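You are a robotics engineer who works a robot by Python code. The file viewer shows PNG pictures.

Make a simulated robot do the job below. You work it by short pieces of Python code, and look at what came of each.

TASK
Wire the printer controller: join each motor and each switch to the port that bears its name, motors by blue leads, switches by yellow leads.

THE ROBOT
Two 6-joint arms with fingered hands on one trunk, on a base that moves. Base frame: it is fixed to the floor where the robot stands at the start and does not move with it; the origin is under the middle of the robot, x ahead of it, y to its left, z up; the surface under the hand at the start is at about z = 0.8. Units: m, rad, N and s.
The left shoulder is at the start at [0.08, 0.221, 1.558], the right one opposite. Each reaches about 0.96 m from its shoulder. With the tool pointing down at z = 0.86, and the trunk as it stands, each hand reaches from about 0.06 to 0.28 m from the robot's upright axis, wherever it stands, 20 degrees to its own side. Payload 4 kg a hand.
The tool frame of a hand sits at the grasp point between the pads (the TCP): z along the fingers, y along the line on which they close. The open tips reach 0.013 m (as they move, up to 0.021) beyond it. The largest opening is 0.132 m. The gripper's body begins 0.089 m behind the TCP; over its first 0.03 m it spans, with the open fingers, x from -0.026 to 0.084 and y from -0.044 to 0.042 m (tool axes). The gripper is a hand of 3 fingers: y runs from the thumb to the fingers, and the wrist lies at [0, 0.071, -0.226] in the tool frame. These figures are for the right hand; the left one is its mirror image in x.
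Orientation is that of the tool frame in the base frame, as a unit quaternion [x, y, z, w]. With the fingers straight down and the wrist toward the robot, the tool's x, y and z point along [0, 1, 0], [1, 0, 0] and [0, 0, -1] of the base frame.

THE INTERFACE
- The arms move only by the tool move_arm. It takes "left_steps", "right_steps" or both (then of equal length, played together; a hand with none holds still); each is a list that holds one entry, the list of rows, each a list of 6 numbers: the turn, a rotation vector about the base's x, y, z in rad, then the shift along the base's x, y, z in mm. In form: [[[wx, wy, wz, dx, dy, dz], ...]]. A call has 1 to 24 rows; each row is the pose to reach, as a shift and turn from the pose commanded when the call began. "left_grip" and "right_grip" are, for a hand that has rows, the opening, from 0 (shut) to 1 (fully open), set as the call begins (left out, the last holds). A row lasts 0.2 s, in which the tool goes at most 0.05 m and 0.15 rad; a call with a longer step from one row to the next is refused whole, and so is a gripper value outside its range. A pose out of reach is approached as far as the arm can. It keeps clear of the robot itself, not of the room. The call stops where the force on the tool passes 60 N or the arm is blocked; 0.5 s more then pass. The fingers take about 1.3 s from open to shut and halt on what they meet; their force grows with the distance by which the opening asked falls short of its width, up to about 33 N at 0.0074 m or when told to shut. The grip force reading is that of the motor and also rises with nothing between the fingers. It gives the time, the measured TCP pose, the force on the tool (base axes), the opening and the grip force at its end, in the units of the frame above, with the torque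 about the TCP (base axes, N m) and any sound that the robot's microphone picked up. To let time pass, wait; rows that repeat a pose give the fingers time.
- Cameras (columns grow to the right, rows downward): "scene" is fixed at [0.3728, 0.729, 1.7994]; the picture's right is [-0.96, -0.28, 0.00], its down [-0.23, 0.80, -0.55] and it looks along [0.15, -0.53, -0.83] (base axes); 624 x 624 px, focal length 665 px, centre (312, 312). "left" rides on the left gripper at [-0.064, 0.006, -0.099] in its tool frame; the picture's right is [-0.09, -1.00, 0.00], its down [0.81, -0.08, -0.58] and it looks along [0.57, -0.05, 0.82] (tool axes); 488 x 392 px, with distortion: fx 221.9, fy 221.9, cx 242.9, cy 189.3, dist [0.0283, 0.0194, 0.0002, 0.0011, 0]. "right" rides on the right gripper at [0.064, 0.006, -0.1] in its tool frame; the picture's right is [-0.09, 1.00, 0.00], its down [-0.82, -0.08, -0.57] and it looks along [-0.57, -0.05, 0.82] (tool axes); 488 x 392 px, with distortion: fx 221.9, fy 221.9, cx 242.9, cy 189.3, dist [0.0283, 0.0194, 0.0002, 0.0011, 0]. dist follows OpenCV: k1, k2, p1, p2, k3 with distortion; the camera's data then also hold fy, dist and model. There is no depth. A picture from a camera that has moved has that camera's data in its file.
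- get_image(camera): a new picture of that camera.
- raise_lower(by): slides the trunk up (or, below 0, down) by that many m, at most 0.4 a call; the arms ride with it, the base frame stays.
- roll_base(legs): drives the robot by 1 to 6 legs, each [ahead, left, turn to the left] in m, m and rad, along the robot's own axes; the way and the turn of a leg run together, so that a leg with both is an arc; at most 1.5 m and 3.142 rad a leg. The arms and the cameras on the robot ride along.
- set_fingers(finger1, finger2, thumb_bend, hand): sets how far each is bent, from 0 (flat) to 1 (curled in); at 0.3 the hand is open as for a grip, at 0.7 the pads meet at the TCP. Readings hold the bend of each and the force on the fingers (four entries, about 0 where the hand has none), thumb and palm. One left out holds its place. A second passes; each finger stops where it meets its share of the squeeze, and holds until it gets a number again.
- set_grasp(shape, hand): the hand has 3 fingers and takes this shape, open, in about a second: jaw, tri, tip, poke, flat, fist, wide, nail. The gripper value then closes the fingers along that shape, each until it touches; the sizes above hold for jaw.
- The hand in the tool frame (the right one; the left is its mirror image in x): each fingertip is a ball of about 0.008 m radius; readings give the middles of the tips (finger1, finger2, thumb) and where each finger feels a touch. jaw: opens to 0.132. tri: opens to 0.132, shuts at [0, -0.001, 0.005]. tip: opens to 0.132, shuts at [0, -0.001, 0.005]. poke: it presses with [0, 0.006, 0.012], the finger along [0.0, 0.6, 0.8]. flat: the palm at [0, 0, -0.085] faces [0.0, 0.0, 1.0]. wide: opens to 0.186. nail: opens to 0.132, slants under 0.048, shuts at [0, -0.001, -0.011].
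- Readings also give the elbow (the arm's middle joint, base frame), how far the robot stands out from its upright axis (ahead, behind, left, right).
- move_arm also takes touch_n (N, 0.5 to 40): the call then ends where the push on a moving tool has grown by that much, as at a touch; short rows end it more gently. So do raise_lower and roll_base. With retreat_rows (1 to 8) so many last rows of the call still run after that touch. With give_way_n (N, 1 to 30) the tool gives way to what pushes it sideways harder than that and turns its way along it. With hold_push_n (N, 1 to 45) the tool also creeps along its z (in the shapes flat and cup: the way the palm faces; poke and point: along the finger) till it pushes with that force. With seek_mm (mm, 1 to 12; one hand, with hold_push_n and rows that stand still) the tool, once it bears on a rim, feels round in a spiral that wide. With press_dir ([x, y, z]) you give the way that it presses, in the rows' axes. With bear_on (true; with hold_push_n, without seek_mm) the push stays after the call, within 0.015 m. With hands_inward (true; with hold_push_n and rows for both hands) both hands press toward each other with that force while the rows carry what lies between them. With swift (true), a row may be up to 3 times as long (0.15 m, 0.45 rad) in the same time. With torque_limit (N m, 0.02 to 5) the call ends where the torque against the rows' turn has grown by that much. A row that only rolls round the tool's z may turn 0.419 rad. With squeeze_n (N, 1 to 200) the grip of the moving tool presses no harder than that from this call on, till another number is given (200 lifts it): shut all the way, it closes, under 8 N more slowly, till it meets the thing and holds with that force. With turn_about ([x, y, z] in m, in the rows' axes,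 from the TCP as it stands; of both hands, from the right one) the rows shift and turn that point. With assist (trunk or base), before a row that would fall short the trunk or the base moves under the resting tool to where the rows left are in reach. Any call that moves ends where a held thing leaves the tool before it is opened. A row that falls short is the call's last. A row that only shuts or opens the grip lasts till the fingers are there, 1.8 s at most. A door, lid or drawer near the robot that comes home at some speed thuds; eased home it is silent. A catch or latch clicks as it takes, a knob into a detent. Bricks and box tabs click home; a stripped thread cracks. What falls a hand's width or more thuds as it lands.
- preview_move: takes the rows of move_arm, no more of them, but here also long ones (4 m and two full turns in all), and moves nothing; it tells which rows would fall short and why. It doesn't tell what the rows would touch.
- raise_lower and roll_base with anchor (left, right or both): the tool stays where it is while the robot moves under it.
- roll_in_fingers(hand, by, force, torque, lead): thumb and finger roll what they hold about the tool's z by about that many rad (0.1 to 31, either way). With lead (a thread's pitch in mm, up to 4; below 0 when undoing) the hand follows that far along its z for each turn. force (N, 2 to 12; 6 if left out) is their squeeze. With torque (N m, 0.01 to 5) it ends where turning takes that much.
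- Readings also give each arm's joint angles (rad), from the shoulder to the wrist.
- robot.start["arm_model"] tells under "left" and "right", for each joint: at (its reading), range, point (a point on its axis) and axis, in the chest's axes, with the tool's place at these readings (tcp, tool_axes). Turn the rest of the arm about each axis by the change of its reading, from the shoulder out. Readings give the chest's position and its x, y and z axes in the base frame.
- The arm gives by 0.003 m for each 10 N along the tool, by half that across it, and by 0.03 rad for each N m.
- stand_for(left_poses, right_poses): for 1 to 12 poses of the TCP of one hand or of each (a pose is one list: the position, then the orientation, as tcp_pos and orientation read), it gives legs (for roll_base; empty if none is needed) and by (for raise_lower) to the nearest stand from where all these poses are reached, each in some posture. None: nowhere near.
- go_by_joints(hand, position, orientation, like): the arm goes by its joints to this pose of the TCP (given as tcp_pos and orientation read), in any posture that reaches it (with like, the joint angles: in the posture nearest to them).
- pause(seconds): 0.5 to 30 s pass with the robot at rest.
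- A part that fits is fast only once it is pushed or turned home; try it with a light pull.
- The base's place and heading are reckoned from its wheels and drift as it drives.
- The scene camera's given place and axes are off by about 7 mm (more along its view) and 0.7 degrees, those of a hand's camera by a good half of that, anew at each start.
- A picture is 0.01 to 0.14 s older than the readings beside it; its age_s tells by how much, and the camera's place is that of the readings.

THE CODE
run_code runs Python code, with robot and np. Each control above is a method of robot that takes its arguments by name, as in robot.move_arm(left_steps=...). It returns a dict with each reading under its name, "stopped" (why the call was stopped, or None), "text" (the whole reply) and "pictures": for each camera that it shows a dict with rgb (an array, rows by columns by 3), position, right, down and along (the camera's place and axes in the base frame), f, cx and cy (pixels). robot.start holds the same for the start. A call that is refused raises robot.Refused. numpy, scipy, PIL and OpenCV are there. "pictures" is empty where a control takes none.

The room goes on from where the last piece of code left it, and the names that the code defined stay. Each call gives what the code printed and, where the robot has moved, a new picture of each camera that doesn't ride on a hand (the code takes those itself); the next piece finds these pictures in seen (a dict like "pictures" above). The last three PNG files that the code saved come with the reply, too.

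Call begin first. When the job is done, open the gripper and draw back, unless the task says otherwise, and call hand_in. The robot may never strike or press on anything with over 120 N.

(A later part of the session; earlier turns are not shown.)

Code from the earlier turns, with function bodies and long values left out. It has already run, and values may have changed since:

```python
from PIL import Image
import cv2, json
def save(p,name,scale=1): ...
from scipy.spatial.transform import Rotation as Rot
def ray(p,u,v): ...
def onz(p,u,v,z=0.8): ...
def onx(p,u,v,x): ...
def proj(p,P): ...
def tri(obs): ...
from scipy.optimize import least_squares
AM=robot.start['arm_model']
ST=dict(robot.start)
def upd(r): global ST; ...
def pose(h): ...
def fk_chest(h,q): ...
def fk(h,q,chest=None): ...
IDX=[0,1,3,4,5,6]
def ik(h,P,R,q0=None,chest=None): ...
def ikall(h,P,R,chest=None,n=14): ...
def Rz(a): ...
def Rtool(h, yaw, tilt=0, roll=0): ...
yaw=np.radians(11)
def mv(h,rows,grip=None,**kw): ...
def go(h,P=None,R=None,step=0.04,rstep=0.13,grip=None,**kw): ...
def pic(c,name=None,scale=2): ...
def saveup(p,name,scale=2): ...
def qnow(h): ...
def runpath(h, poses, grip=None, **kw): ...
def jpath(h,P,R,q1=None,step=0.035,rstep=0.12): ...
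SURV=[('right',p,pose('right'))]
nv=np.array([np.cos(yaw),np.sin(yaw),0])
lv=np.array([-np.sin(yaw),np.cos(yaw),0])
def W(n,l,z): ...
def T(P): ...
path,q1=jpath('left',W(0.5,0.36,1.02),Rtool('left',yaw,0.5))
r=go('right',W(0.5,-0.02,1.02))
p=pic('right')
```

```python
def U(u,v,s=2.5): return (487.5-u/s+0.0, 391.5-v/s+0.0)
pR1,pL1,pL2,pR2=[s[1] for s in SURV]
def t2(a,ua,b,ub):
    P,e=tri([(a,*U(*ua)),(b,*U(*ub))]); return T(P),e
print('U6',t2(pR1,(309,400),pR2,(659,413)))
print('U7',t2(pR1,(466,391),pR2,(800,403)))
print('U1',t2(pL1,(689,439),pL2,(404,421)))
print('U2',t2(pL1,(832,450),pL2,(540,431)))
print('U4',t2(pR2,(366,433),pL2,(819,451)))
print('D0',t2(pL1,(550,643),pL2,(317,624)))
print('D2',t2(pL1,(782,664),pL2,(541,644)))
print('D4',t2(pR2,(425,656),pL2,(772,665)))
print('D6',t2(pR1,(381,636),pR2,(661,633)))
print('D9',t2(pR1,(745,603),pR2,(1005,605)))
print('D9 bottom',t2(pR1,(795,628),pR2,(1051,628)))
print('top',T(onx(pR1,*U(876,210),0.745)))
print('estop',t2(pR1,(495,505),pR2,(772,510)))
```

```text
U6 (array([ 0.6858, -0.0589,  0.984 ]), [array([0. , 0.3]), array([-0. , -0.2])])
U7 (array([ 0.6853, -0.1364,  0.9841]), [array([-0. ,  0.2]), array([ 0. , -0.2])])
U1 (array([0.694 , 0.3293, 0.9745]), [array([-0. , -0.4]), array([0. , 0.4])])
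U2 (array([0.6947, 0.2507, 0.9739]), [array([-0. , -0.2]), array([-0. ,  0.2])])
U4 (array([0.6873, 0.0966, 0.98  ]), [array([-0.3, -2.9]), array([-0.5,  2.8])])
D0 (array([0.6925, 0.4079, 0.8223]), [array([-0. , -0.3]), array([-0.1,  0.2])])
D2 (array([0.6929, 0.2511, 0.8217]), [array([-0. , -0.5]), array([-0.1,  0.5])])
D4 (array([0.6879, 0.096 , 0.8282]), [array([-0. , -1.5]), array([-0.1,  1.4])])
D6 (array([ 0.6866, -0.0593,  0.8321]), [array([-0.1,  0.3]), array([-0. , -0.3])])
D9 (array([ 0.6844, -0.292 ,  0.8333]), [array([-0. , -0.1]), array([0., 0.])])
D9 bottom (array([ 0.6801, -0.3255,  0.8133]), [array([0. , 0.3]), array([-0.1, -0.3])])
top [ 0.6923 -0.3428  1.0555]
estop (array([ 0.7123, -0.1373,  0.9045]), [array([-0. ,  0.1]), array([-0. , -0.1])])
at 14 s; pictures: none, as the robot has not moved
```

```python
c0=np.array(ST['chest position']);C0=np.array(ST['chest axes']).T
def margin(h,q):
    rg=np.array(AM[h]['range'])[IDX]; return np.minimum(q[IDX]-rg[:,0],rg[:,1]-q[IDX]).min()
for dz in [-0.1,-0.2,-0.3]:
    ch=(c0+[0,0,dz],C0); print('dz',dz)
    for h in ['right','left']:
        for z in [0.83,0.98]:
            s=''
            for k in range(10):
                q,e=ik(h,W(0.66,0.407-0.0778*k,z),Rtool(h,yaw,0.33),None,ch)
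                s+=(' (%.1f %.1f)'%(q[3],q[5]) if e<3e-3 else '     --    ')
            print(h[0],z,s)
for sh in ['tip','tri','nail']:
    r=upd(robot.set_grasp(shape=sh,hand='right'))
    r=mv('right',[[0]*6]*6,grip=0.12)
    print(sh,r['right_width'],r['right_fingertips'],r['right_bend'])
    p=pic('right'); saveup(p,sh+'.png',2)
```

```text
dz -0.1
r 0.83      --         --         --         --         --         --         --     (0.6 -1.3) (0.7 -1.2) (0.8 -1.2)
r 0.98      --         --         --         --         --     (0.8 -1.7) (1.0 -1.7) (1.2 -1.7) (1.3 -1.6) (1.3 -1.5)
l 0.83  (1.2 -1.1) (1.2 -1.2) (1.2 -1.3) (1.2 -1.4) (1.1 -1.5) (0.9 -1.5) (0.6 -1.5)     --         --         --    
l 0.98  (1.6 -1.4) (1.7 -1.5) (1.7 -1.6) (1.6 -1.7) (1.5 -1.8) (1.4 -1.9) (1.2 -1.9) (0.9 -1.9)     --         --    
dz -0.2
r 0.83      --         --         --         --         --     (0.5 -1.5) (0.9 -1.6) (1.1 -1.6) (1.2 -1.5) (1.2 -1.4)
r 0.98      --         --         --         --     (0.7 -1.8) (1.0 -1.9) (1.3 -1.9) (1.4 -1.8) (1.5 -1.8) (1.5 -1.7)
l 0.83  (1.5 -1.3) (1.5 -1.4) (1.6 -1.5) (1.5 -1.6) (1.4 -1.7) (1.3 -1.8) (1.1 -1.8) (0.7 -1.7)     --         --    
l 0.98  (1.8 -1.6) (1.8 -1.7) (1.8 -1.8) (1.8 -1.9) (1.7 -2.0)     --         --         --     (0.7 -2.0)     --    
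dz -0.3
r 0.83      --         --         --         --     (0.5 -1.7) (0.9 -1.8) (1.2 -1.8) (1.3 -1.8) (1.4 -1.7) (1.4 -1.6)
r 0.98      --         --         --         --     (0.9 -2.0)     --         --     (1.5 -2.0) (1.6 -1.9) (1.6 -1.9)
l 0.83  (1.7 -1.5) (1.7 -1.6) (1.8 -1.7) (1.7 -1.8) (1.6 -1.9) (1.5 -2.0) (1.3 -2.0) (1.0 -2.0) (0.6 -1.9)     --    
l 0.98  (1.9 -1.8) (1.9 -1.9) (1.9 -2.0)     --         --         --         --         --         --         --    
tip 0.016 [[0.0124, 0.0148, 0.0046], [-0.0128, 0.0147, 0.0047], [-0.0001, -0.0169, 0.0037]] [0.66, 0.66, 0.65]
tri 0.0167 [[0.0118, 0.0158, 0.0046], [-0.0114, 0.0145, 0.0049], [0.001, -0.0167, 0.0041]] [0.66, 0.66, 0.65]
nail 0.0152 [[0.0115, 0.0146, -0.0112], [-0.0122, 0.0148, -0.011], [-0.0002, -0.0174, -0.0127]] [0.71, 0.71, 0.51]
at 26 s; pictures: scene, tip.png, tri.png, nail.png
```

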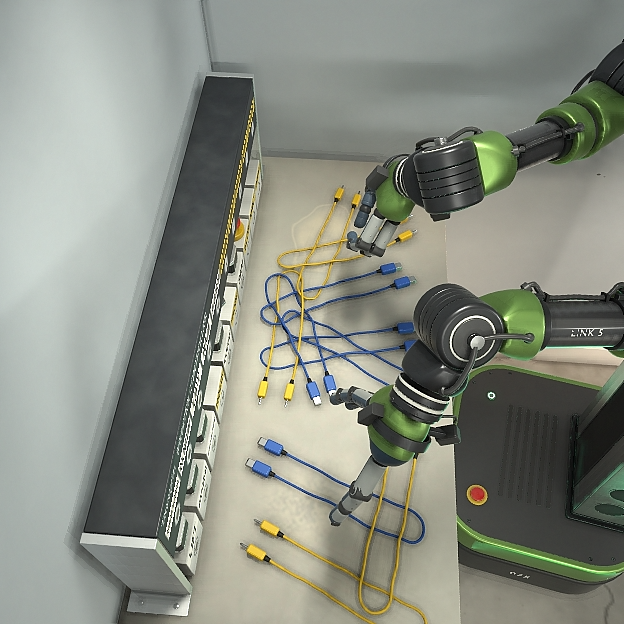

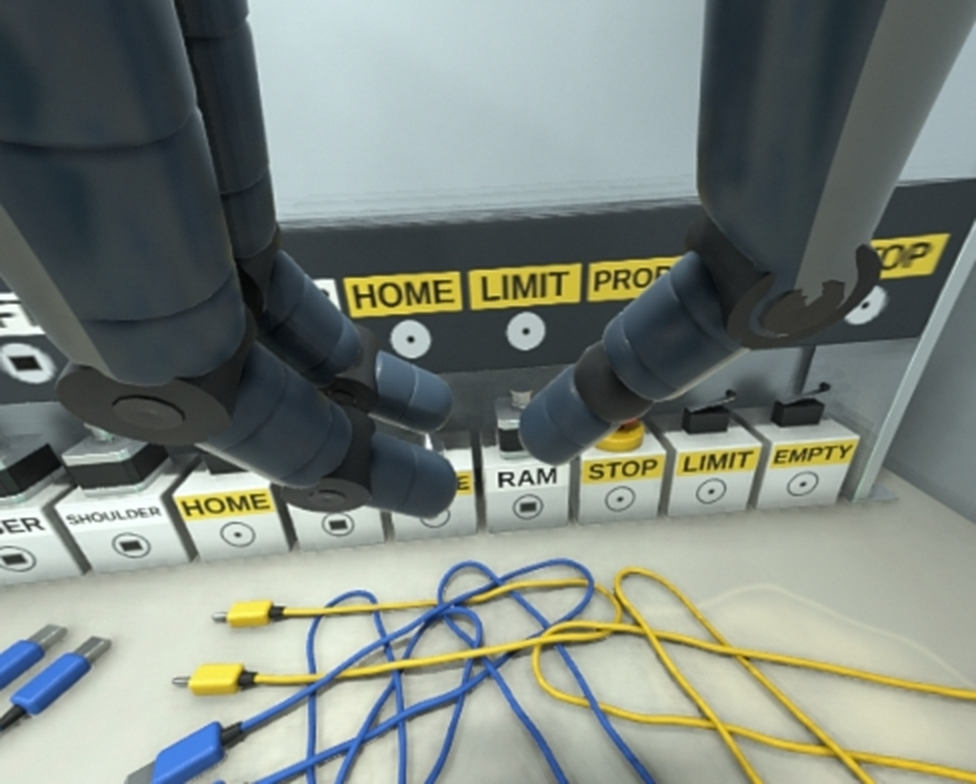

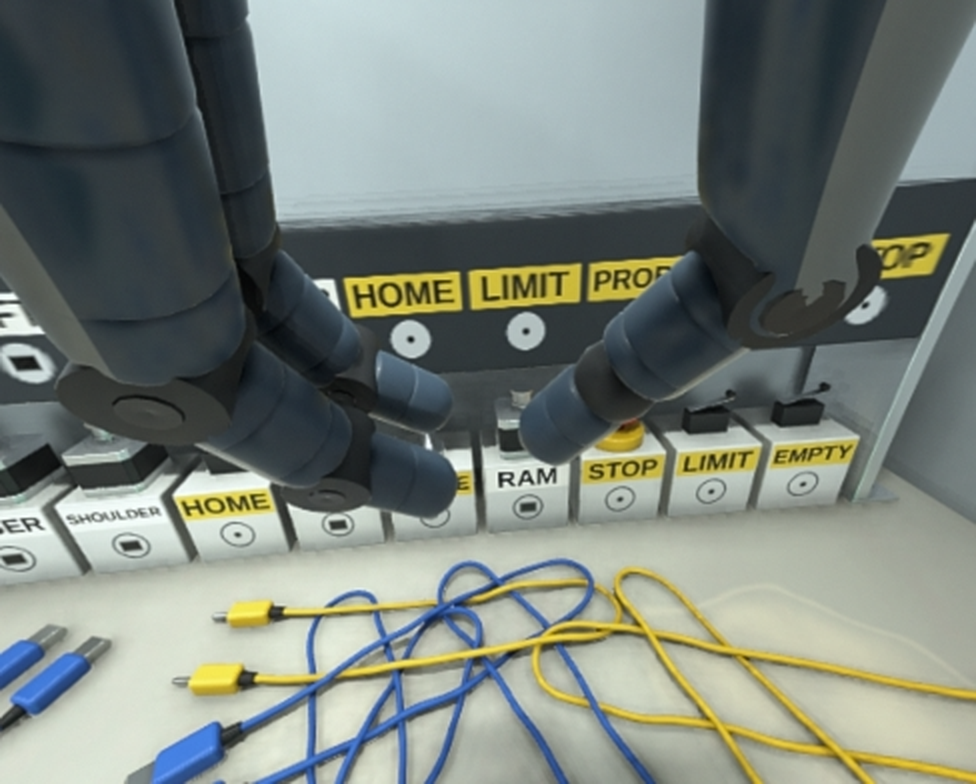

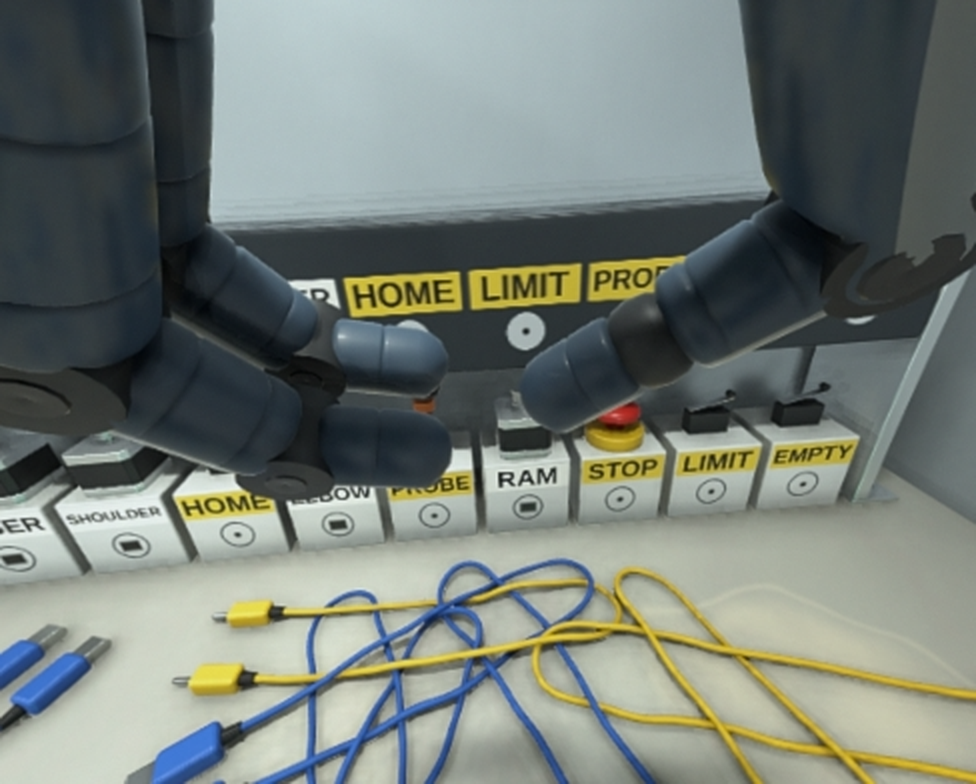

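```python
r=upd(robot.set_grasp(shape='jaw',hand='right'))
r=go('right',W(0.5,-0.15,1.02),grip=1)
r=upd(robot.raise_lower(by=-0.15,anchor='both'))
print(r['stopped'],r['chest position'],T(pose('left')[0]),T(pose('right')[0]),qnow('left'),qnow('right'))
def goj(h,P,R,**kw):
    path,q1=jpath(h,P,R); return runpath(h,path,**kw)
def reach(h,P,R):
    q,e=ik(h,np.array(P),R); return e<3e-3 and margin(h,q)>0.03 and q[3]>0.25
CAL=[]
def shot(h):
    r=upd(robot.pause(seconds=0.5))
    p=pic(h); p['tcp']=pose(h); p['h']=h
    return p
views=[(0.55,-0.25,0.98,0,0.5),(0.60,-0.25,0.90,0,0.45),(0.62,-0.2,1.0,0,0.4),(0.60,-0.10,1.0,0.25,0.5),(0.60,-0.12,0.88,0,0.4),(0.56,-0.06,0.9,-0.25,0.7),(0.60,-0.02,0.98,0.0,0.5),(0.55,-0.1,0.92,0.4,0.7),(0.52,-0.2,0.95,-0.2,0.4)]
for n_,l_,z_,dy,t_ in views:
    P=W(n_,l_,z_);R=Rtool('right',yaw+dy,t_)
    if not reach('right',P,R): print('skip',n_,l_,z_); continue
    r=go('right',P,R)
    if r['stopped']: break
    CAL.append(shot('right'))
saveup(CAL[1],'a.png');saveup(CAL[3],'b.png')
```

```text
None [0.0023, 0.0018, 1.4102] [0.5022 0.3331 1.0189] [ 0.4992 -0.15    1.0209] [ 0.408 -0.138  0.     2.386 -0.579 -1.602 -1.815] [-0.599  0.141  0.     2.077 -0.895 -1.925 -1.438]
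at 47 s; pictures: scene, a.png, b.png
```

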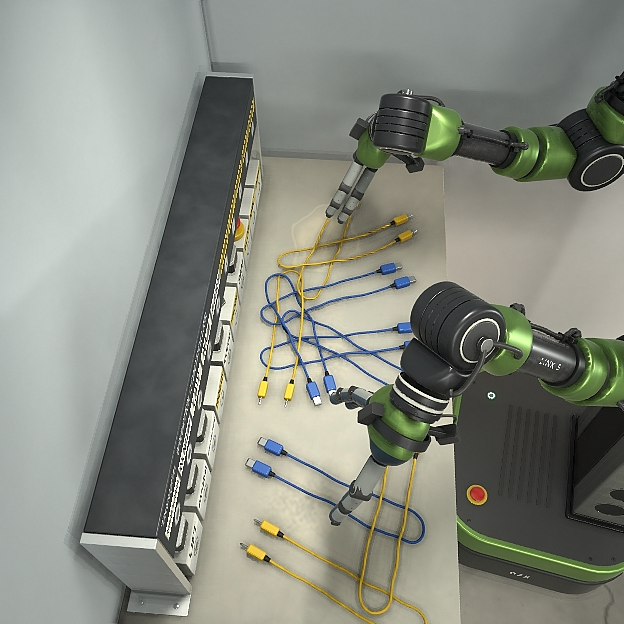

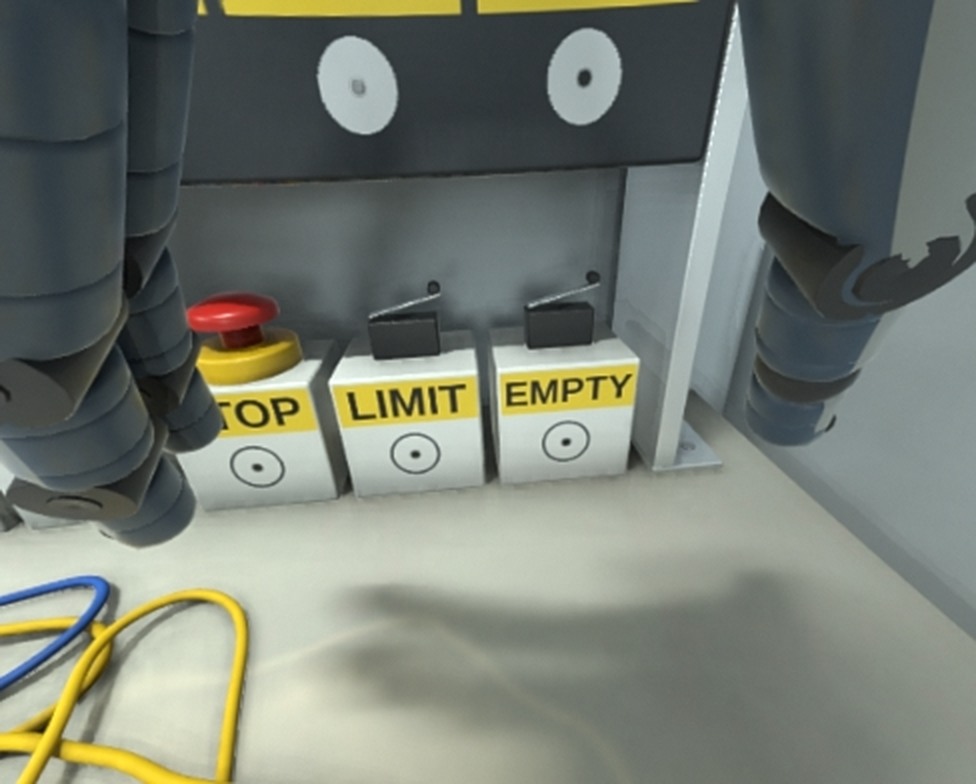

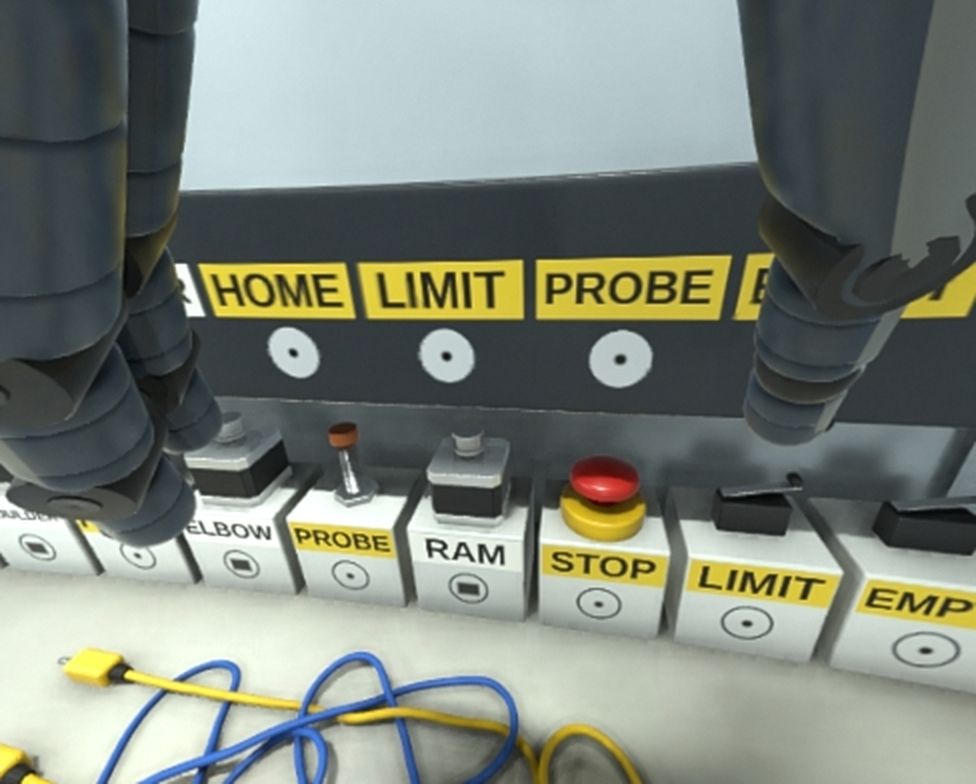

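```python
views=[(0.55,0.36,0.98,0,0.5),(0.60,0.36,0.90,0,0.45),(0.62,0.3,1.0,0,0.4),(0.60,0.2,1.0,-0.25,0.5),(0.60,0.22,0.88,0,0.4),(0.57,0.14,0.9,0.25,0.7),(0.61,0.08,0.99,0.0,0.5),(0.60,0.06,0.88,0.0,0.45),(0.55,0.2,0.92,-0.4,0.7),(0.52,0.3,0.95,0.2,0.4)]
for n_,l_,z_,dy,t_ in views:
    P=W(n_,l_,z_);R=Rtool('left',yaw+dy,t_)
    if not reach('left',P,R): print('skip',n_,l_,z_); continue
    r=go('left',P,R)
    if r['stopped']: break
    CAL.append(shot('left'))
for p in CAL:
    P,R=p['tcp']; print(p['h'],R.T@(p['position']-P),R.T@p['along'],R.T@p['right'])
saveup(CAL[10],'a.png');saveup(CAL[13],'b.png')
```

```text
OFF left 0.0047 0.007 time_s: 51.8
left_tcp_pos: [0.5551, 0.4111, 0.9978]
left_orientation: [0.976, 0.095, 0.197, -0.016]
left_wrist_force: [0.8, -0.6, 0.1]
left_torque: [0.0, 0.03, 0.01]
left_width: 0.1318
left_grip_force: 0.1
left_shape: jaw
left_bend: [0.3, 0.3, 0.3]
left_finger forces: [0.0, 0.1, 0.0, 0.0, 0.1, 0.1]

OFF left 0.0049 0.004 time_s: 55.2
left_tcp_pos: [0.5425, 0.3294, 0.8816]
left_orientation: [0.976, 0.092, 0.197, -0.019]
left_wrist_force: [-0.7, -0.1, -0.2]
left_torque: [0.03, 0.0, 0.0]
left_width: 0.1318
left_grip_force: 0.0
left_shape: jaw
left_bend: [0.3, 0.3, 0.3]
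left_finger forces: [0.0, 0.0, 0.1, 0.0, 0.0, 0.0]
right [ 0.0648  0.0064 -0.1004] [-0.572  -0.0526  0.8186] [-0.093   0.9956 -0.0009]
right [ 0.064   0.0075 -0.0986] [-0.5737 -0.0512  0.8175] [-0.0877  0.9962  0.0009]
right [ 0.0651  0.0054 -0.1007] [-0.5727 -0.053   0.8181] [-0.0933  0.9956 -0.0008]
right [ 0.0625  0.0051 -0.0988] [-0.5728 -0.0541  0.8179] [-0.0925  0.9957  0.001 ]
right [ 0.065   0.0057 -0.099 ] [-0.5722 -0.0524  0.8184] [-0.0921  0.9957 -0.0006]
right [ 0.0635  0.0058 -0.1008] [-0.573  -0.0559  0.8177] [-0.0949  0.9955  0.0016]
right [ 0.0629  0.0063 -0.0999] [-0.5721 -0.0522  0.8185] [-0.0921  0.9958 -0.0008]
right [ 0.0642  0.0082 -0.1006] [-0.5719 -0.0518  0.8186] [-0.0932  0.9956 -0.0022]
right [ 0.0638  0.0061 -0.0992] [-0.5712 -0.0534  0.8191] [-0.0931  0.9957 -0.0001]
left [-0.064   0.0063 -0.0996] [ 0.5711 -0.0528  0.8193] [-0.0933 -0.9957  0.0008]
left [-0.0638  0.0061 -0.0984] [ 0.5729 -0.052   0.818 ] [-0.0941 -0.9956  0.0024]
left [-0.0645  0.0073 -0.1   ] [ 0.5723 -0.0547  0.8182] [-0.0944 -0.9956 -0.0005]
left [-0.0626  0.0061 -0.1   ] [ 0.5718 -0.0545  0.8185] [-0.0913 -0.9958 -0.0025]
left [-0.0637  0.0067 -0.0995] [ 0.5725 -0.0538  0.8181] [-0.0948 -0.9955  0.0008]
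left [-0.0637  0.0071 -0.1   ] [ 0.5754 -0.0536  0.8161] [-0.0931 -0.9957  0.0004]
left [-0.0629  0.0069 -0.0991] [ 0.5724 -0.0575  0.818 ] [-0.0932 -0.9956 -0.0048]
left [-0.0653  0.007  -0.0999] [ 0.5704 -0.0531  0.8197] [-0.0935 -0.9957  0.0006]
left [-0.0635  0.0057 -0.0996] [ 0.5736 -0.0558  0.8173] [-0.0956 -0.9954 -0.001 ]
left [-0.0639  0.0059 -0.0986] [ 0.5737 -0.0551  0.8172] [-0.0913 -0.9958 -0.003 ]
at 65 s; pictures: scene, a.png, b.png
```

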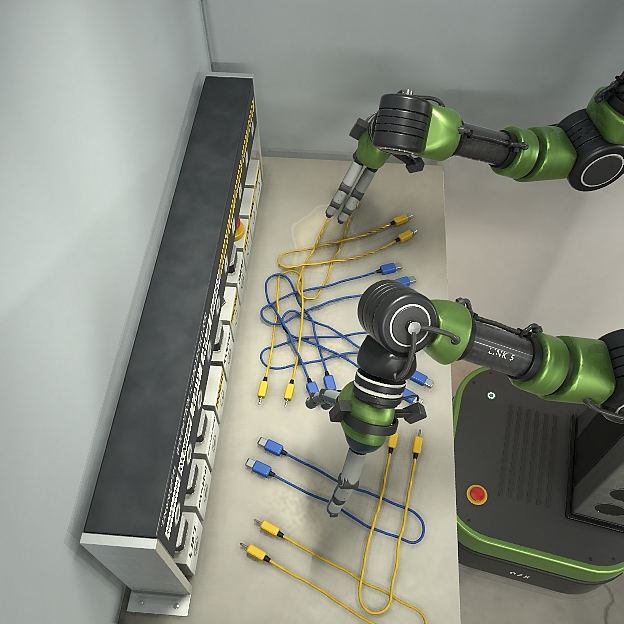

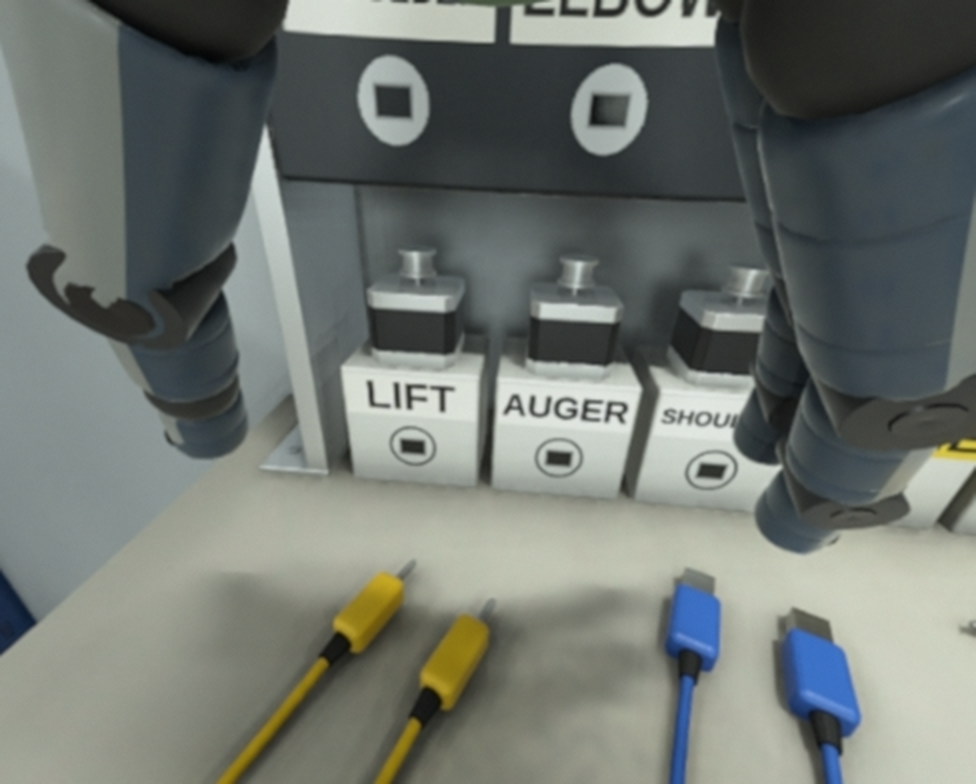

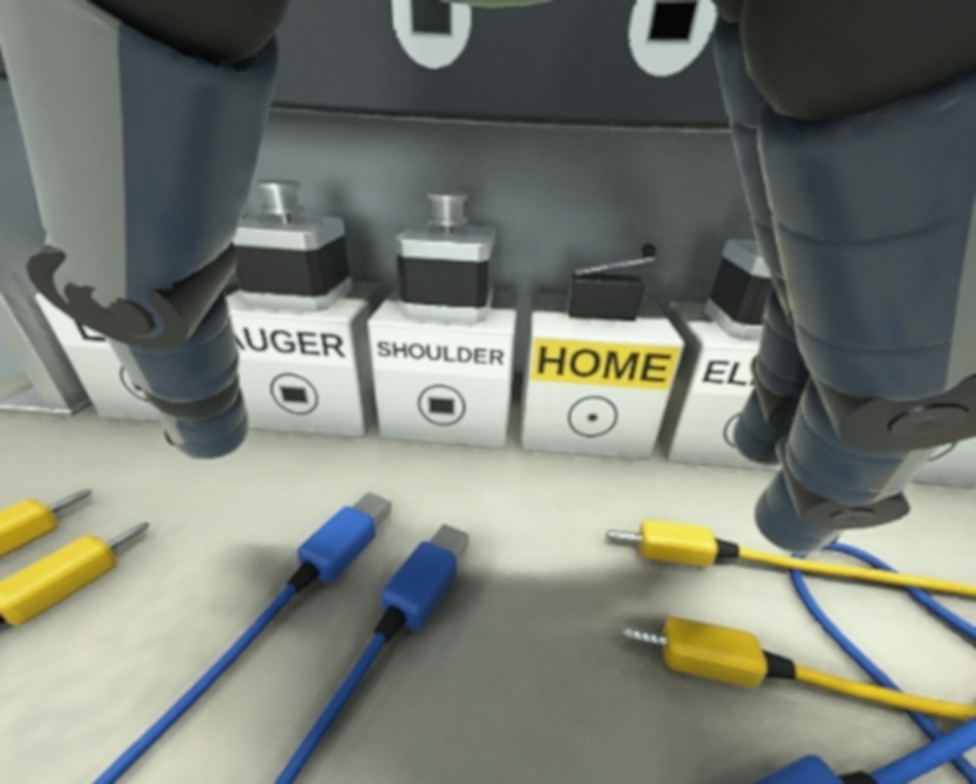

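```python
from scipy import ndimage as ndi
def warp(p,O,ax,ay,w,hh,res):
    # image of plane: centre O, right ax, down ay
    xs=(np.arange(w)-(w-1)/2)*res; ys=(np.arange(hh)-(hh-1)/2)*res
    X,Y=np.meshgrid(xs,ys); P=O+X[...,None]*ax+Y[...,None]*ay
    uv=proj(p,P.reshape(-1,3)).reshape(hh,w,2).astype(np.float32)
    return cv2.remap(p['rgb'],uv[...,0],uv[...,1],cv2.INTER_CUBIC,borderValue=(255,0,255))
ZD=np.array([0,0,-1.])
BLUE={('U',k) for k in range(5)}|{('D',k) for k in (0,1,2,4,6)}
PORT={(r_,k):W(0.688,0.407-0.0778*k,0.827 if r_=='D' else 0.98) for r_ in 'UD' for k in range(10)}
def templ(key,res,R=0.017):
    n=int(R/res)*2+1; xs=(np.arange(n*4)-(n*4-1)/2)*res/4; X,Y=np.meshgrid(xs,xs); r=np.hypot(X,Y)
    if key[0]=='U': t=np.where(r<0.0135,1.,0.2)
    else: t=np.where((r<0.0132)&(r>0.0118),0.3,1.)
    if key in BLUE: t[(abs(X)<0.0065)&(abs(Y)<0.0045)]=0.15
    else: t[r<0.0025]=0.15
    t=cv2.resize(t.astype(np.float32),(n,n),interpolation=cv2.INTER_AREA)
    return ndi.gaussian_filter(t,0.0005/res)
def findport(p,key,search=0.01,res=0.00025):
    O=PORT[key]
    if (O-p['position'])@p['along']<0.03: return None
    uv=proj(p,O)[0]
    if not(10<uv[0]<478 and 10<uv[1]<382): return None
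    t=templ(key,res); n=t.shape[0]+2*int(search/res)
    im=warp(p,O,-lv,ZD,n,n,res); g=im[...,1].astype(np.float32)
    m=cv2.matchTemplate(g,t,cv2.TM_CCOEFF_NORMED); j,i=np.unravel_index(m.argmax(),m.shape)
    if not(0<i<m.shape[1]-1 and 0<j<m.shape[0]-1): return None
    di=0.5*(m[j,i-1]-m[j,i+1])/(m[j,i-1]-2*m[j,i]+m[j,i+1]); dj=0.5*(m[j-1,i]-m[j+1,i])/(m[j-1,i]-2*m[j,i]+m[j+1,i])
    c=(m.shape[0]-1)/2
    Q=O-lv*(i+di-c)*res+ZD*(j+dj-c)*res
    return proj(p,Q)[0],m.max(),im[j:j+t.shape[0],i:i+t.shape[0]],Q
OBS=[];tiles=[]
for vi,p in enumerate(CAL):
    for key in PORT:
        f=findport(p,key)
        if f is not None and f[1]>(0.9 if key[0]=='U' else 0.7):
            OBS.append((vi,key,f[0],f[1])); t=f[2].copy(); cv2.putText(t,'%d %s%d %.2f'%(vi,key[0],key[1],f[1]),(2,12),0,0.4,(255,0,0),1); tiles.append(t)
print(len(OBS))
def mosaic(tiles,nc):
    tiles=list(tiles)+[np.zeros_like(tiles[0])]*((-len(tiles))%nc)
    return np.vstack([np.hstack(tiles[i:i+nc]) for i in range(0,len(tiles),nc)])
Image.fromarray(mosaic(tiles,13)).save('a.png')
```

```text
118
at 65 s; pictures: a.png
```

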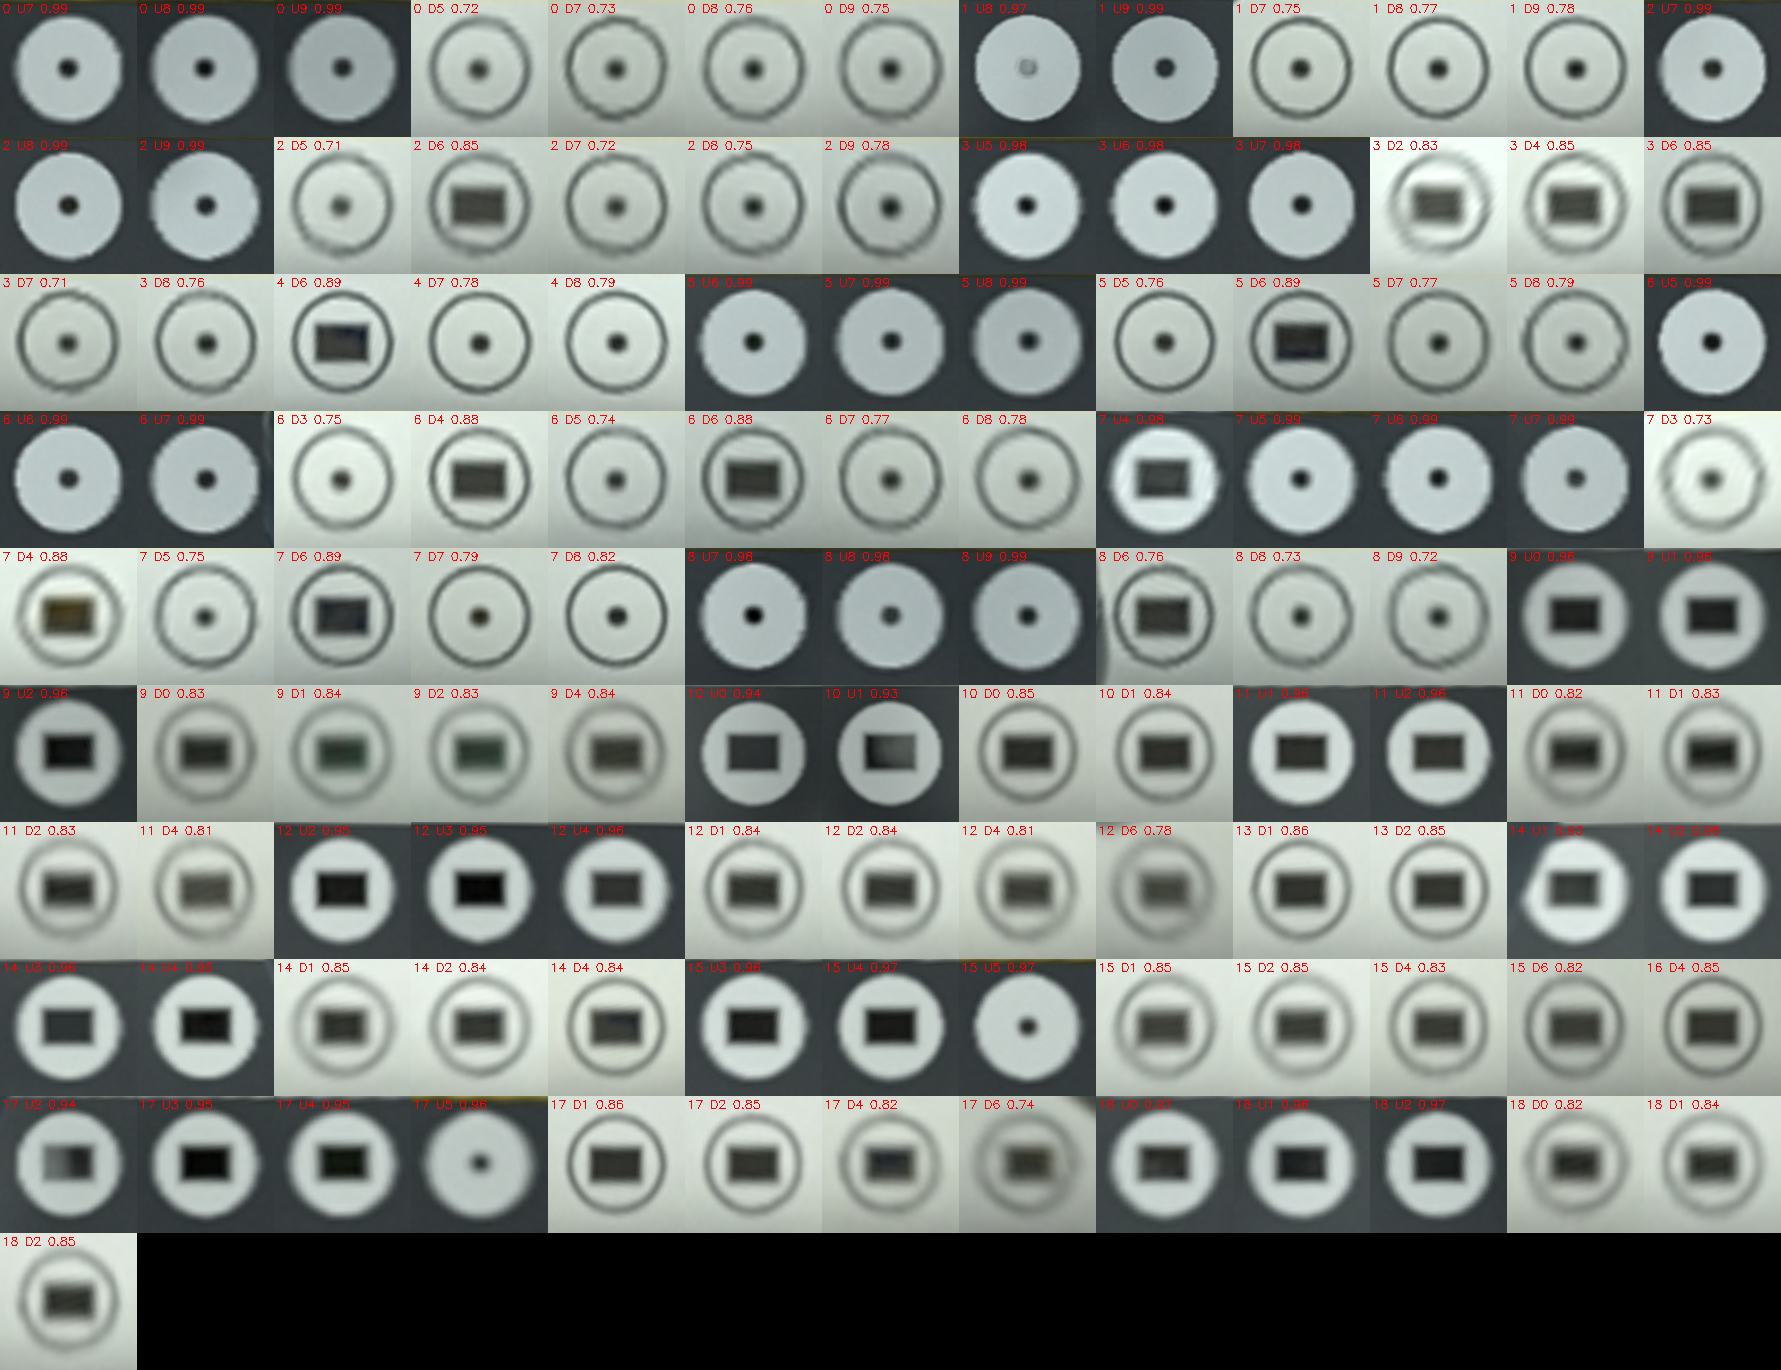

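```python
def camR(p): return np.stack([p['right'],p['down'],p['along']],1)
def orth(M): u,s,vt=np.linalg.svd(M); return u@vt
NOM={}
for h in['left','right']:
    ps=[p for p in CAL if p['h']==h]
    NOM[h]=(np.mean([p['tcp'][1].T@(p['position']-p['tcp'][0]) for p in ps],0),orth(np.mean([p['tcp'][1].T@camR(p) for p in ps],0)))
NOM['right']=(np.array([0.064,0.0063,-0.0997]),NOM['right'][1]); NOM['left']=(np.array([-0.064,0.0063,-0.0995]),NOM['left'][1])
def tcp_from_cam(p,h):
    R=orth(camR(p))@NOM[h][1].T; return p['position']-R@NOM[h][0],R
def mkcam(p,h,P,R,m):
    Rc=R@NOM[h][1]@Rot.from_rotvec(m[3:]).as_matrix()
    q=dict(p); q['position']=P+R@(NOM[h][0]+m[:3]); q['right'],q['down'],q['along']=Rc.T; return q
def grid(g,key):
    n0,l0,zU,zD,pitch,yw,nD,sl=g
    a=np.array([np.cos(yw),np.sin(yw),0]);b=np.array([-np.sin(yw),np.cos(yw),0])
    l=l0-pitch*key[1]
    return a*(n0+(nD if key[0]=='D' else 0))+b*l+np.array([0,0,(zU if key[0]=='U' else zD)+sl*l])
def avgpose(a,b):
    return (a[0]+b[0])/2,orth(a[1]+b[1])
OBS=[o for o in OBS if not(o[0]==14 and o[1]==('U',1))]
def BA(mode):
    base=[{'tcp':p['tcp'],'cam':tcp_from_cam(p,p['h']),'avg':avgpose(p['tcp'],tcp_from_cam(p,p['h']))}[mode] for p in CAL]
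    def f(x,full=False):
        g=x[:8]; M={'left':x[8:14],'right':x[14:20]}; V=x[20:].reshape(-1,6)
        cams=[mkcam(p,p['h'],b[0]+v[:3],Rot.from_rotvec(v[3:]).as_matrix()@b[1],M[p['h']]) for p,b,v in zip(CAL,base,V)]
        e=np.array([proj(cams[vi],grid(g,key))[0]-uv for vi,key,uv,s in OBS])
        if full: return e,V,M,g
        return np.r_[e.ravel()/0.12,(V/np.r_[[0.0005]*3,[0.0015]*3]).ravel(),x[8:20]/np.tile(np.r_[[0.004]*3,[0.008]*3],2)]
    x0=np.r_[0.688,0.407,0.98,0.827,0.0778,yaw,0,0,np.zeros(12+6*len(CAL))]
    s=least_squares(f,x0,x_scale=1e-3)
    e,V,M,g=f(s.x,True)
    sd=np.sqrt(np.diag(np.linalg.inv(s.jac.T@s.jac)))
    print(mode,'cost',s.cost,'rms',e.std(),'V',V.std(0)*1000); print(' g',g*1000); print(' M',M['left']*1000,M['right']*1000); print(' sd',sd[:20]*1000)
    return e,V,M,g
for mode in['tcp','cam','avg']: e,V,MNT,G=BA(mode)
```

```text
tcp cost 64.30809310351916 rms 0.04127224316461346 V [0.6918 0.4804 0.3826 1.2527 0.5403 0.7229]
 g [698.7224 407.5826 978.8198 827.0014  77.907  191.778   -0.117    0.7524]
 M [ 6.9434 -0.8001  0.5221 -4.9807 -2.2541 -1.3375] [-8.8263 -2.5501  9.9298  0.6002  6.7349  0.4796]
 sd [0.6035 0.9641 1.0736 1.0503 0.0867 1.1715 0.2274 0.2819 0.8253 0.6862 0.9908 1.56   1.2147 0.7552 0.8128 0.6911 0.9987 1.5596 1.2032 0.7447]
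cam cost 57.403250953677365 rms 0.03896705421967768 V [0.4913 0.5165 0.5503 0.8377 0.7749 0.78  ]
 g [697.45   408.7598 978.7092 826.8093  77.9523 189.4085  -0.3857   0.8275]
 M [ 6.056  -0.9763 -0.1889 -3.4005 -4.5234 -0.4505] [-7.4318 -2.8054  9.0022  2.0229  4.6342  1.4828]
 sd [0.6032 0.9632 1.0737 1.0507 0.0867 1.1706 0.2274 0.2819 0.8266 0.6863 0.9902 1.5595 1.2137 0.7552 0.8137 0.691  0.9985 1.5593 1.2021 0.7448]
avg cost 40.67482472887467 rms 0.03819187164904774 V [0.4508 0.3534 0.3721 0.6908 0.4799 0.5189]
 g [698.0872 408.1696 978.7653 826.9064  77.9295 190.5948  -0.252    0.7901]
 M [ 6.5013 -0.8869  0.1654 -4.1857 -3.3868 -0.895 ] [-8.1311 -2.6785  9.4653  1.3159  5.6854  0.9803]
 sd [0.6033 0.9636 1.0736 1.0505 0.0867 1.171  0.2274 0.2819 0.826  0.6862 0.9905 1.5598 1.2142 0.7552 0.8132 0.6911 0.9986 1.5595 1.2027 0.7448]
at 65 s; pictures: none, as the robot has not moved
```

```python
PORT={k:grid(G,k) for k in PORT}
yaw=G[5]; nv=np.array([np.cos(yaw),np.sin(yaw),0]); lv=np.array([-np.sin(yaw),np.cos(yaw),0])
def fix(p):
    h=p['h']; b=avgpose(p['tcp'],tcp_from_cam(p,h)); q=mkcam(p,h,b[0],b[1],MNT[h]); q['tcp']=b; q['raw']=p; return q
def shot(h,wait=0.5):
    if wait: r=upd(robot.pause(seconds=wait))
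    p=pic(h); p['tcp']=pose(h); p['h']=h; p['tips']=np.array(ST[h+'_fingertips'])
    return fix(p)
def toolcam(p): return mkcam(p,p['h'],np.zeros(3),np.eye(3),MNT[p['h']])
def drawtips(p,s=2):
    im=cv2.resize(p['rgb'],None,fx=s,fy=s,interpolation=cv2.INTER_CUBIC); c=toolcam(p)
    for t in p['tips']:
        d=t-c['position']; d/=np.linalg.norm(d); a=np.cross(d,[0,0,1]); a/=np.linalg.norm(a); b=np.cross(d,a)
        pts=proj(c,np.array([t+0.008*(a*np.cos(u)+b*np.sin(u)) for u in np.linspace(0,6.283,30)]))
        cv2.polylines(im,[np.round((pts+.5)*s-.5).astype(np.int32)],True,(255,0,0),1)
    return im[::-1,::-1]
a=drawtips(shot('left'));b=drawtips(shot('right'))
Image.fromarray(np.hstack([a,b])[200:650]).save('a.png')
# top views of the table from the calibration pictures
def top(p,n0,l0,wn,wl,z=0.8,res=0.0005):
    return warp(p,W(n0,l0,z),-lv,-nv,int(wl/res),int(wn/res),res)
P=W(0.55,0.30,0.90);R=Rtool('left',yaw,-0.1)
print(reach('left',P,R)); r=go('left',P,R)
pl=shot('left'); saveup(pl,'b.png',2.5)
```

```text
True
at 68 s; pictures: scene, a.png, b.png
```

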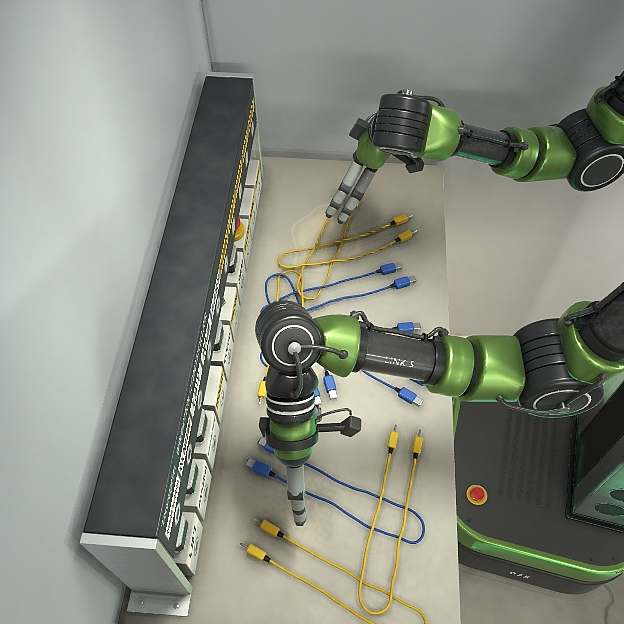

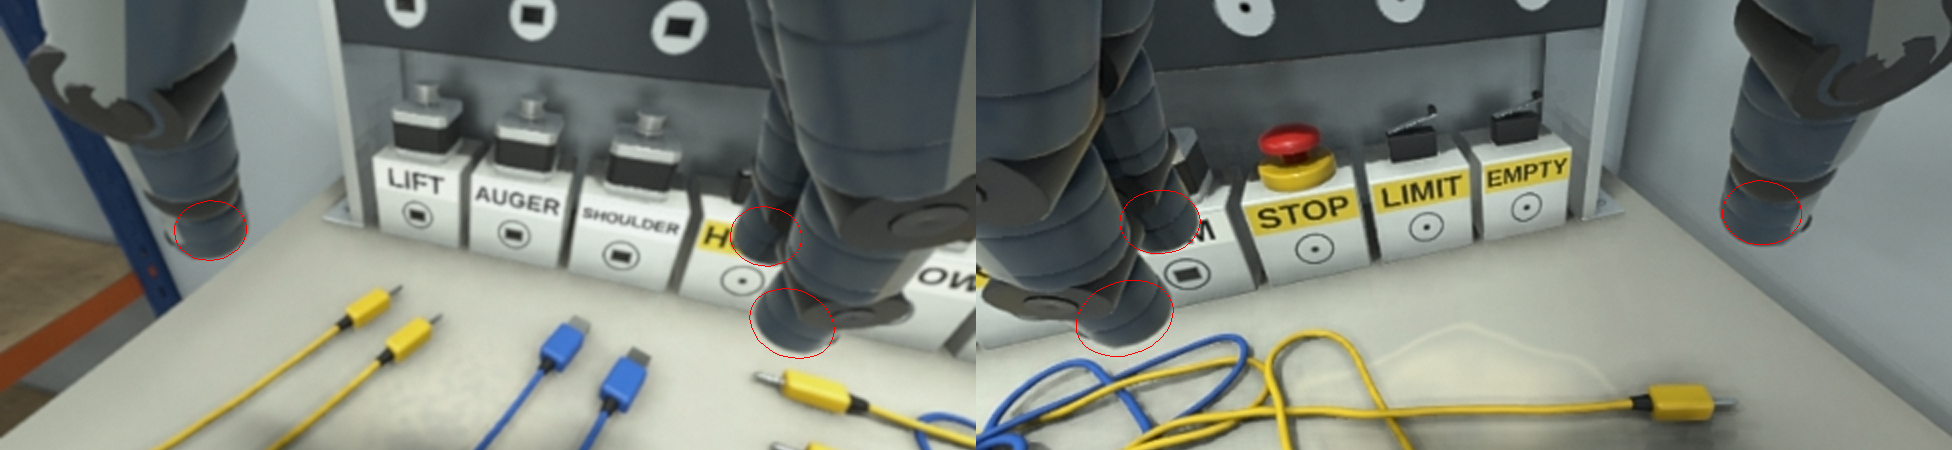

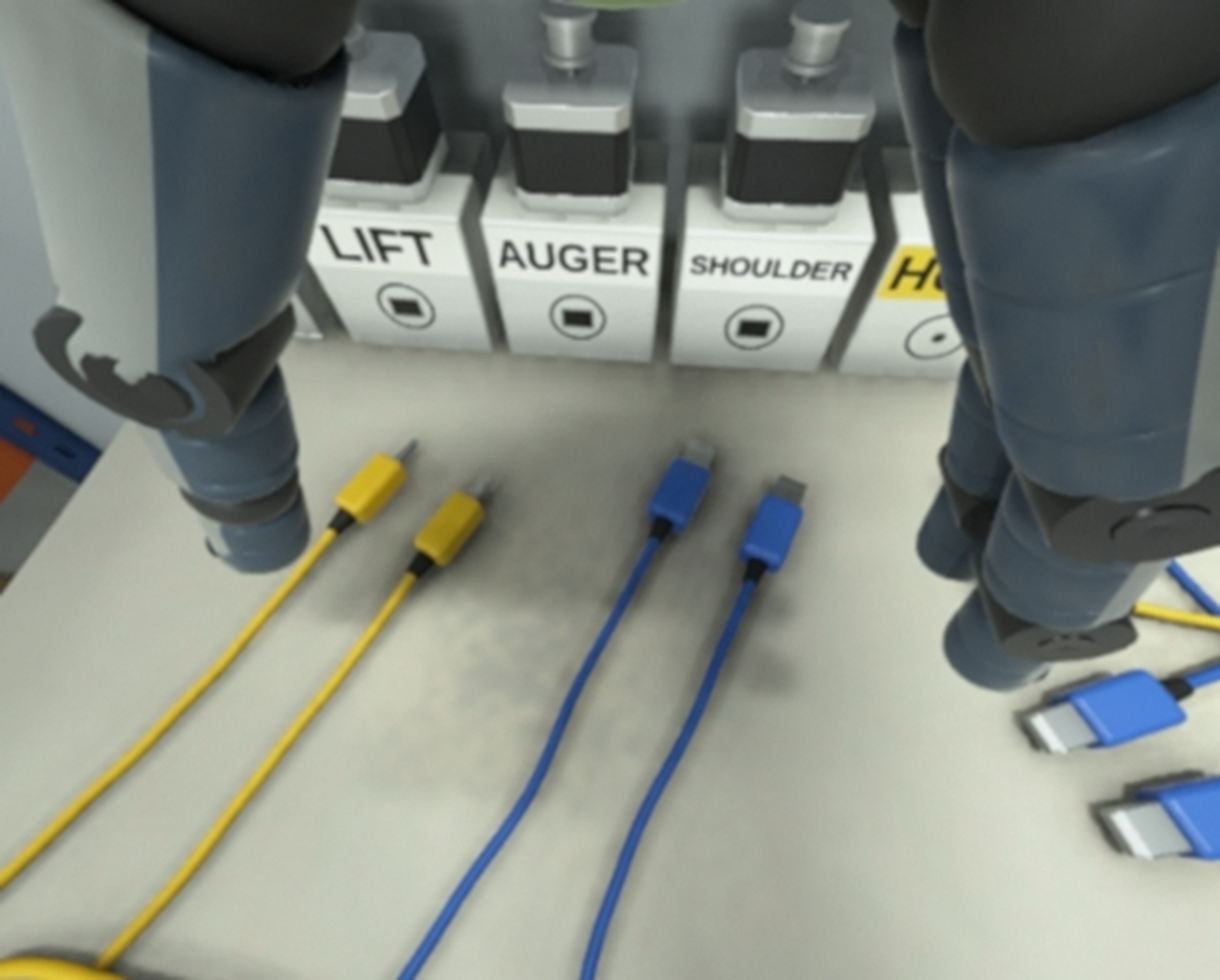

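```python
from scipy.spatial import ConvexHull
import skimage
```

```text
Traceback (most recent call last):
  File "code14", line 3, in <module>
    import skimage
ModuleNotFoundError: No module named 'skimage'
at 68 s; pictures: none, as the robot has not moved
```

```python
def refine(p,verbose=False,skip=()):
    # pose of the view from the port rings, with the readings as prior
    h=p['h']; obs=[]
    for key in PORT:
        if key in skip: continue
        f=findport(p,key,search=0.004)
        if f is not None and f[1]>(0.93 if key[0]=='U' else (0.8 if key in BLUE else 0.7)): obs.append((key,f[0]))
    if not obs: return p
    b=p['tcp']
    def cam(v): return mkcam(p,h,b[0]+v[:3],Rot.from_rotvec(v[3:]).as_matrix()@b[1],MNT[h])
    PP=np.array([PORT[k] for k,uv in obs]); UV=np.array([uv for k,uv in obs])
    def f(v): return np.r_[((proj(cam(v),PP)-UV)/0.15).ravel(),v/np.r_[[0.0007]*3,[0.0015]*3]]
    s=least_squares(f,np.zeros(6),x_scale=1e-3,loss='soft_l1',f_scale=2)
    q=cam(s.x); q['tcp']=(b[0]+s.x[:3],Rot.from_rotvec(s.x[3:]).as_matrix()@b[1]); q['keys']=[k for k,uv in obs]
    if verbose: print('refine',q['keys'],s.x*1000,np.abs(s.fun[:-6]).max()*0.15)
    return q
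FC=[refine(fix(p)) for p in CAL]; pl=refine(pl,True)
def crop(p,P,half=0.04,out=400,lines=(),flip=True):
    uv=proj(p,P)[0]; d=(P-p['position'])@p['along']; hp=p['f']*half/d; s=out/(2*hp)
    M=np.array([[s,0,-(uv[0]-hp)*s],[0,s,-(uv[1]-hp)*s]])
    im=cv2.warpAffine(p['rgb'],M,(out,out),flags=cv2.INTER_CUBIC)
    for L,col in lines:
        q=proj(p,L)@M[:,:2].T+M[:,2]
        if len(q)==1: cv2.drawMarker(im,tuple(np.round(q[0]).astype(int).tolist()),col,cv2.MARKER_CROSS,12,1)
        else: cv2.polylines(im,[np.round(q*16).astype(np.int32)],False,col,1,cv2.LINE_AA,4)
    return im[::-1,::-1].copy() if flip else im
Pb=onz(pl,*U(772,532),0.808); Py=onz(pl,*U(448,528),0.81); Pb2=onz(pl,*U(1125,710),0.808)
print(T(Pb),T(Py),T(Pb2))
tiles=[crop(v,Pb) for v in [pl,FC[10],FC[13],FC[14]]]+[crop(v,Py) for v in [pl,FC[10],FC[13],FC[9]]]+[crop(v,Pb2) for v in [pl,FC[13],FC[17],FC[5]]]
Image.fromarray(mosaic(tiles,4)).save('a.png')
```

```text
refine [('D', 0), ('D', 1), ('D', 2)] [-0.8782  0.219  -0.1032  0.7931  0.4509 -0.2819] 0.07704526373930777
[0.6079 0.2439 0.808 ] [0.5975 0.3698 0.81  ] [0.5538 0.1367 0.808 ]
at 68 s; pictures: a.png
```

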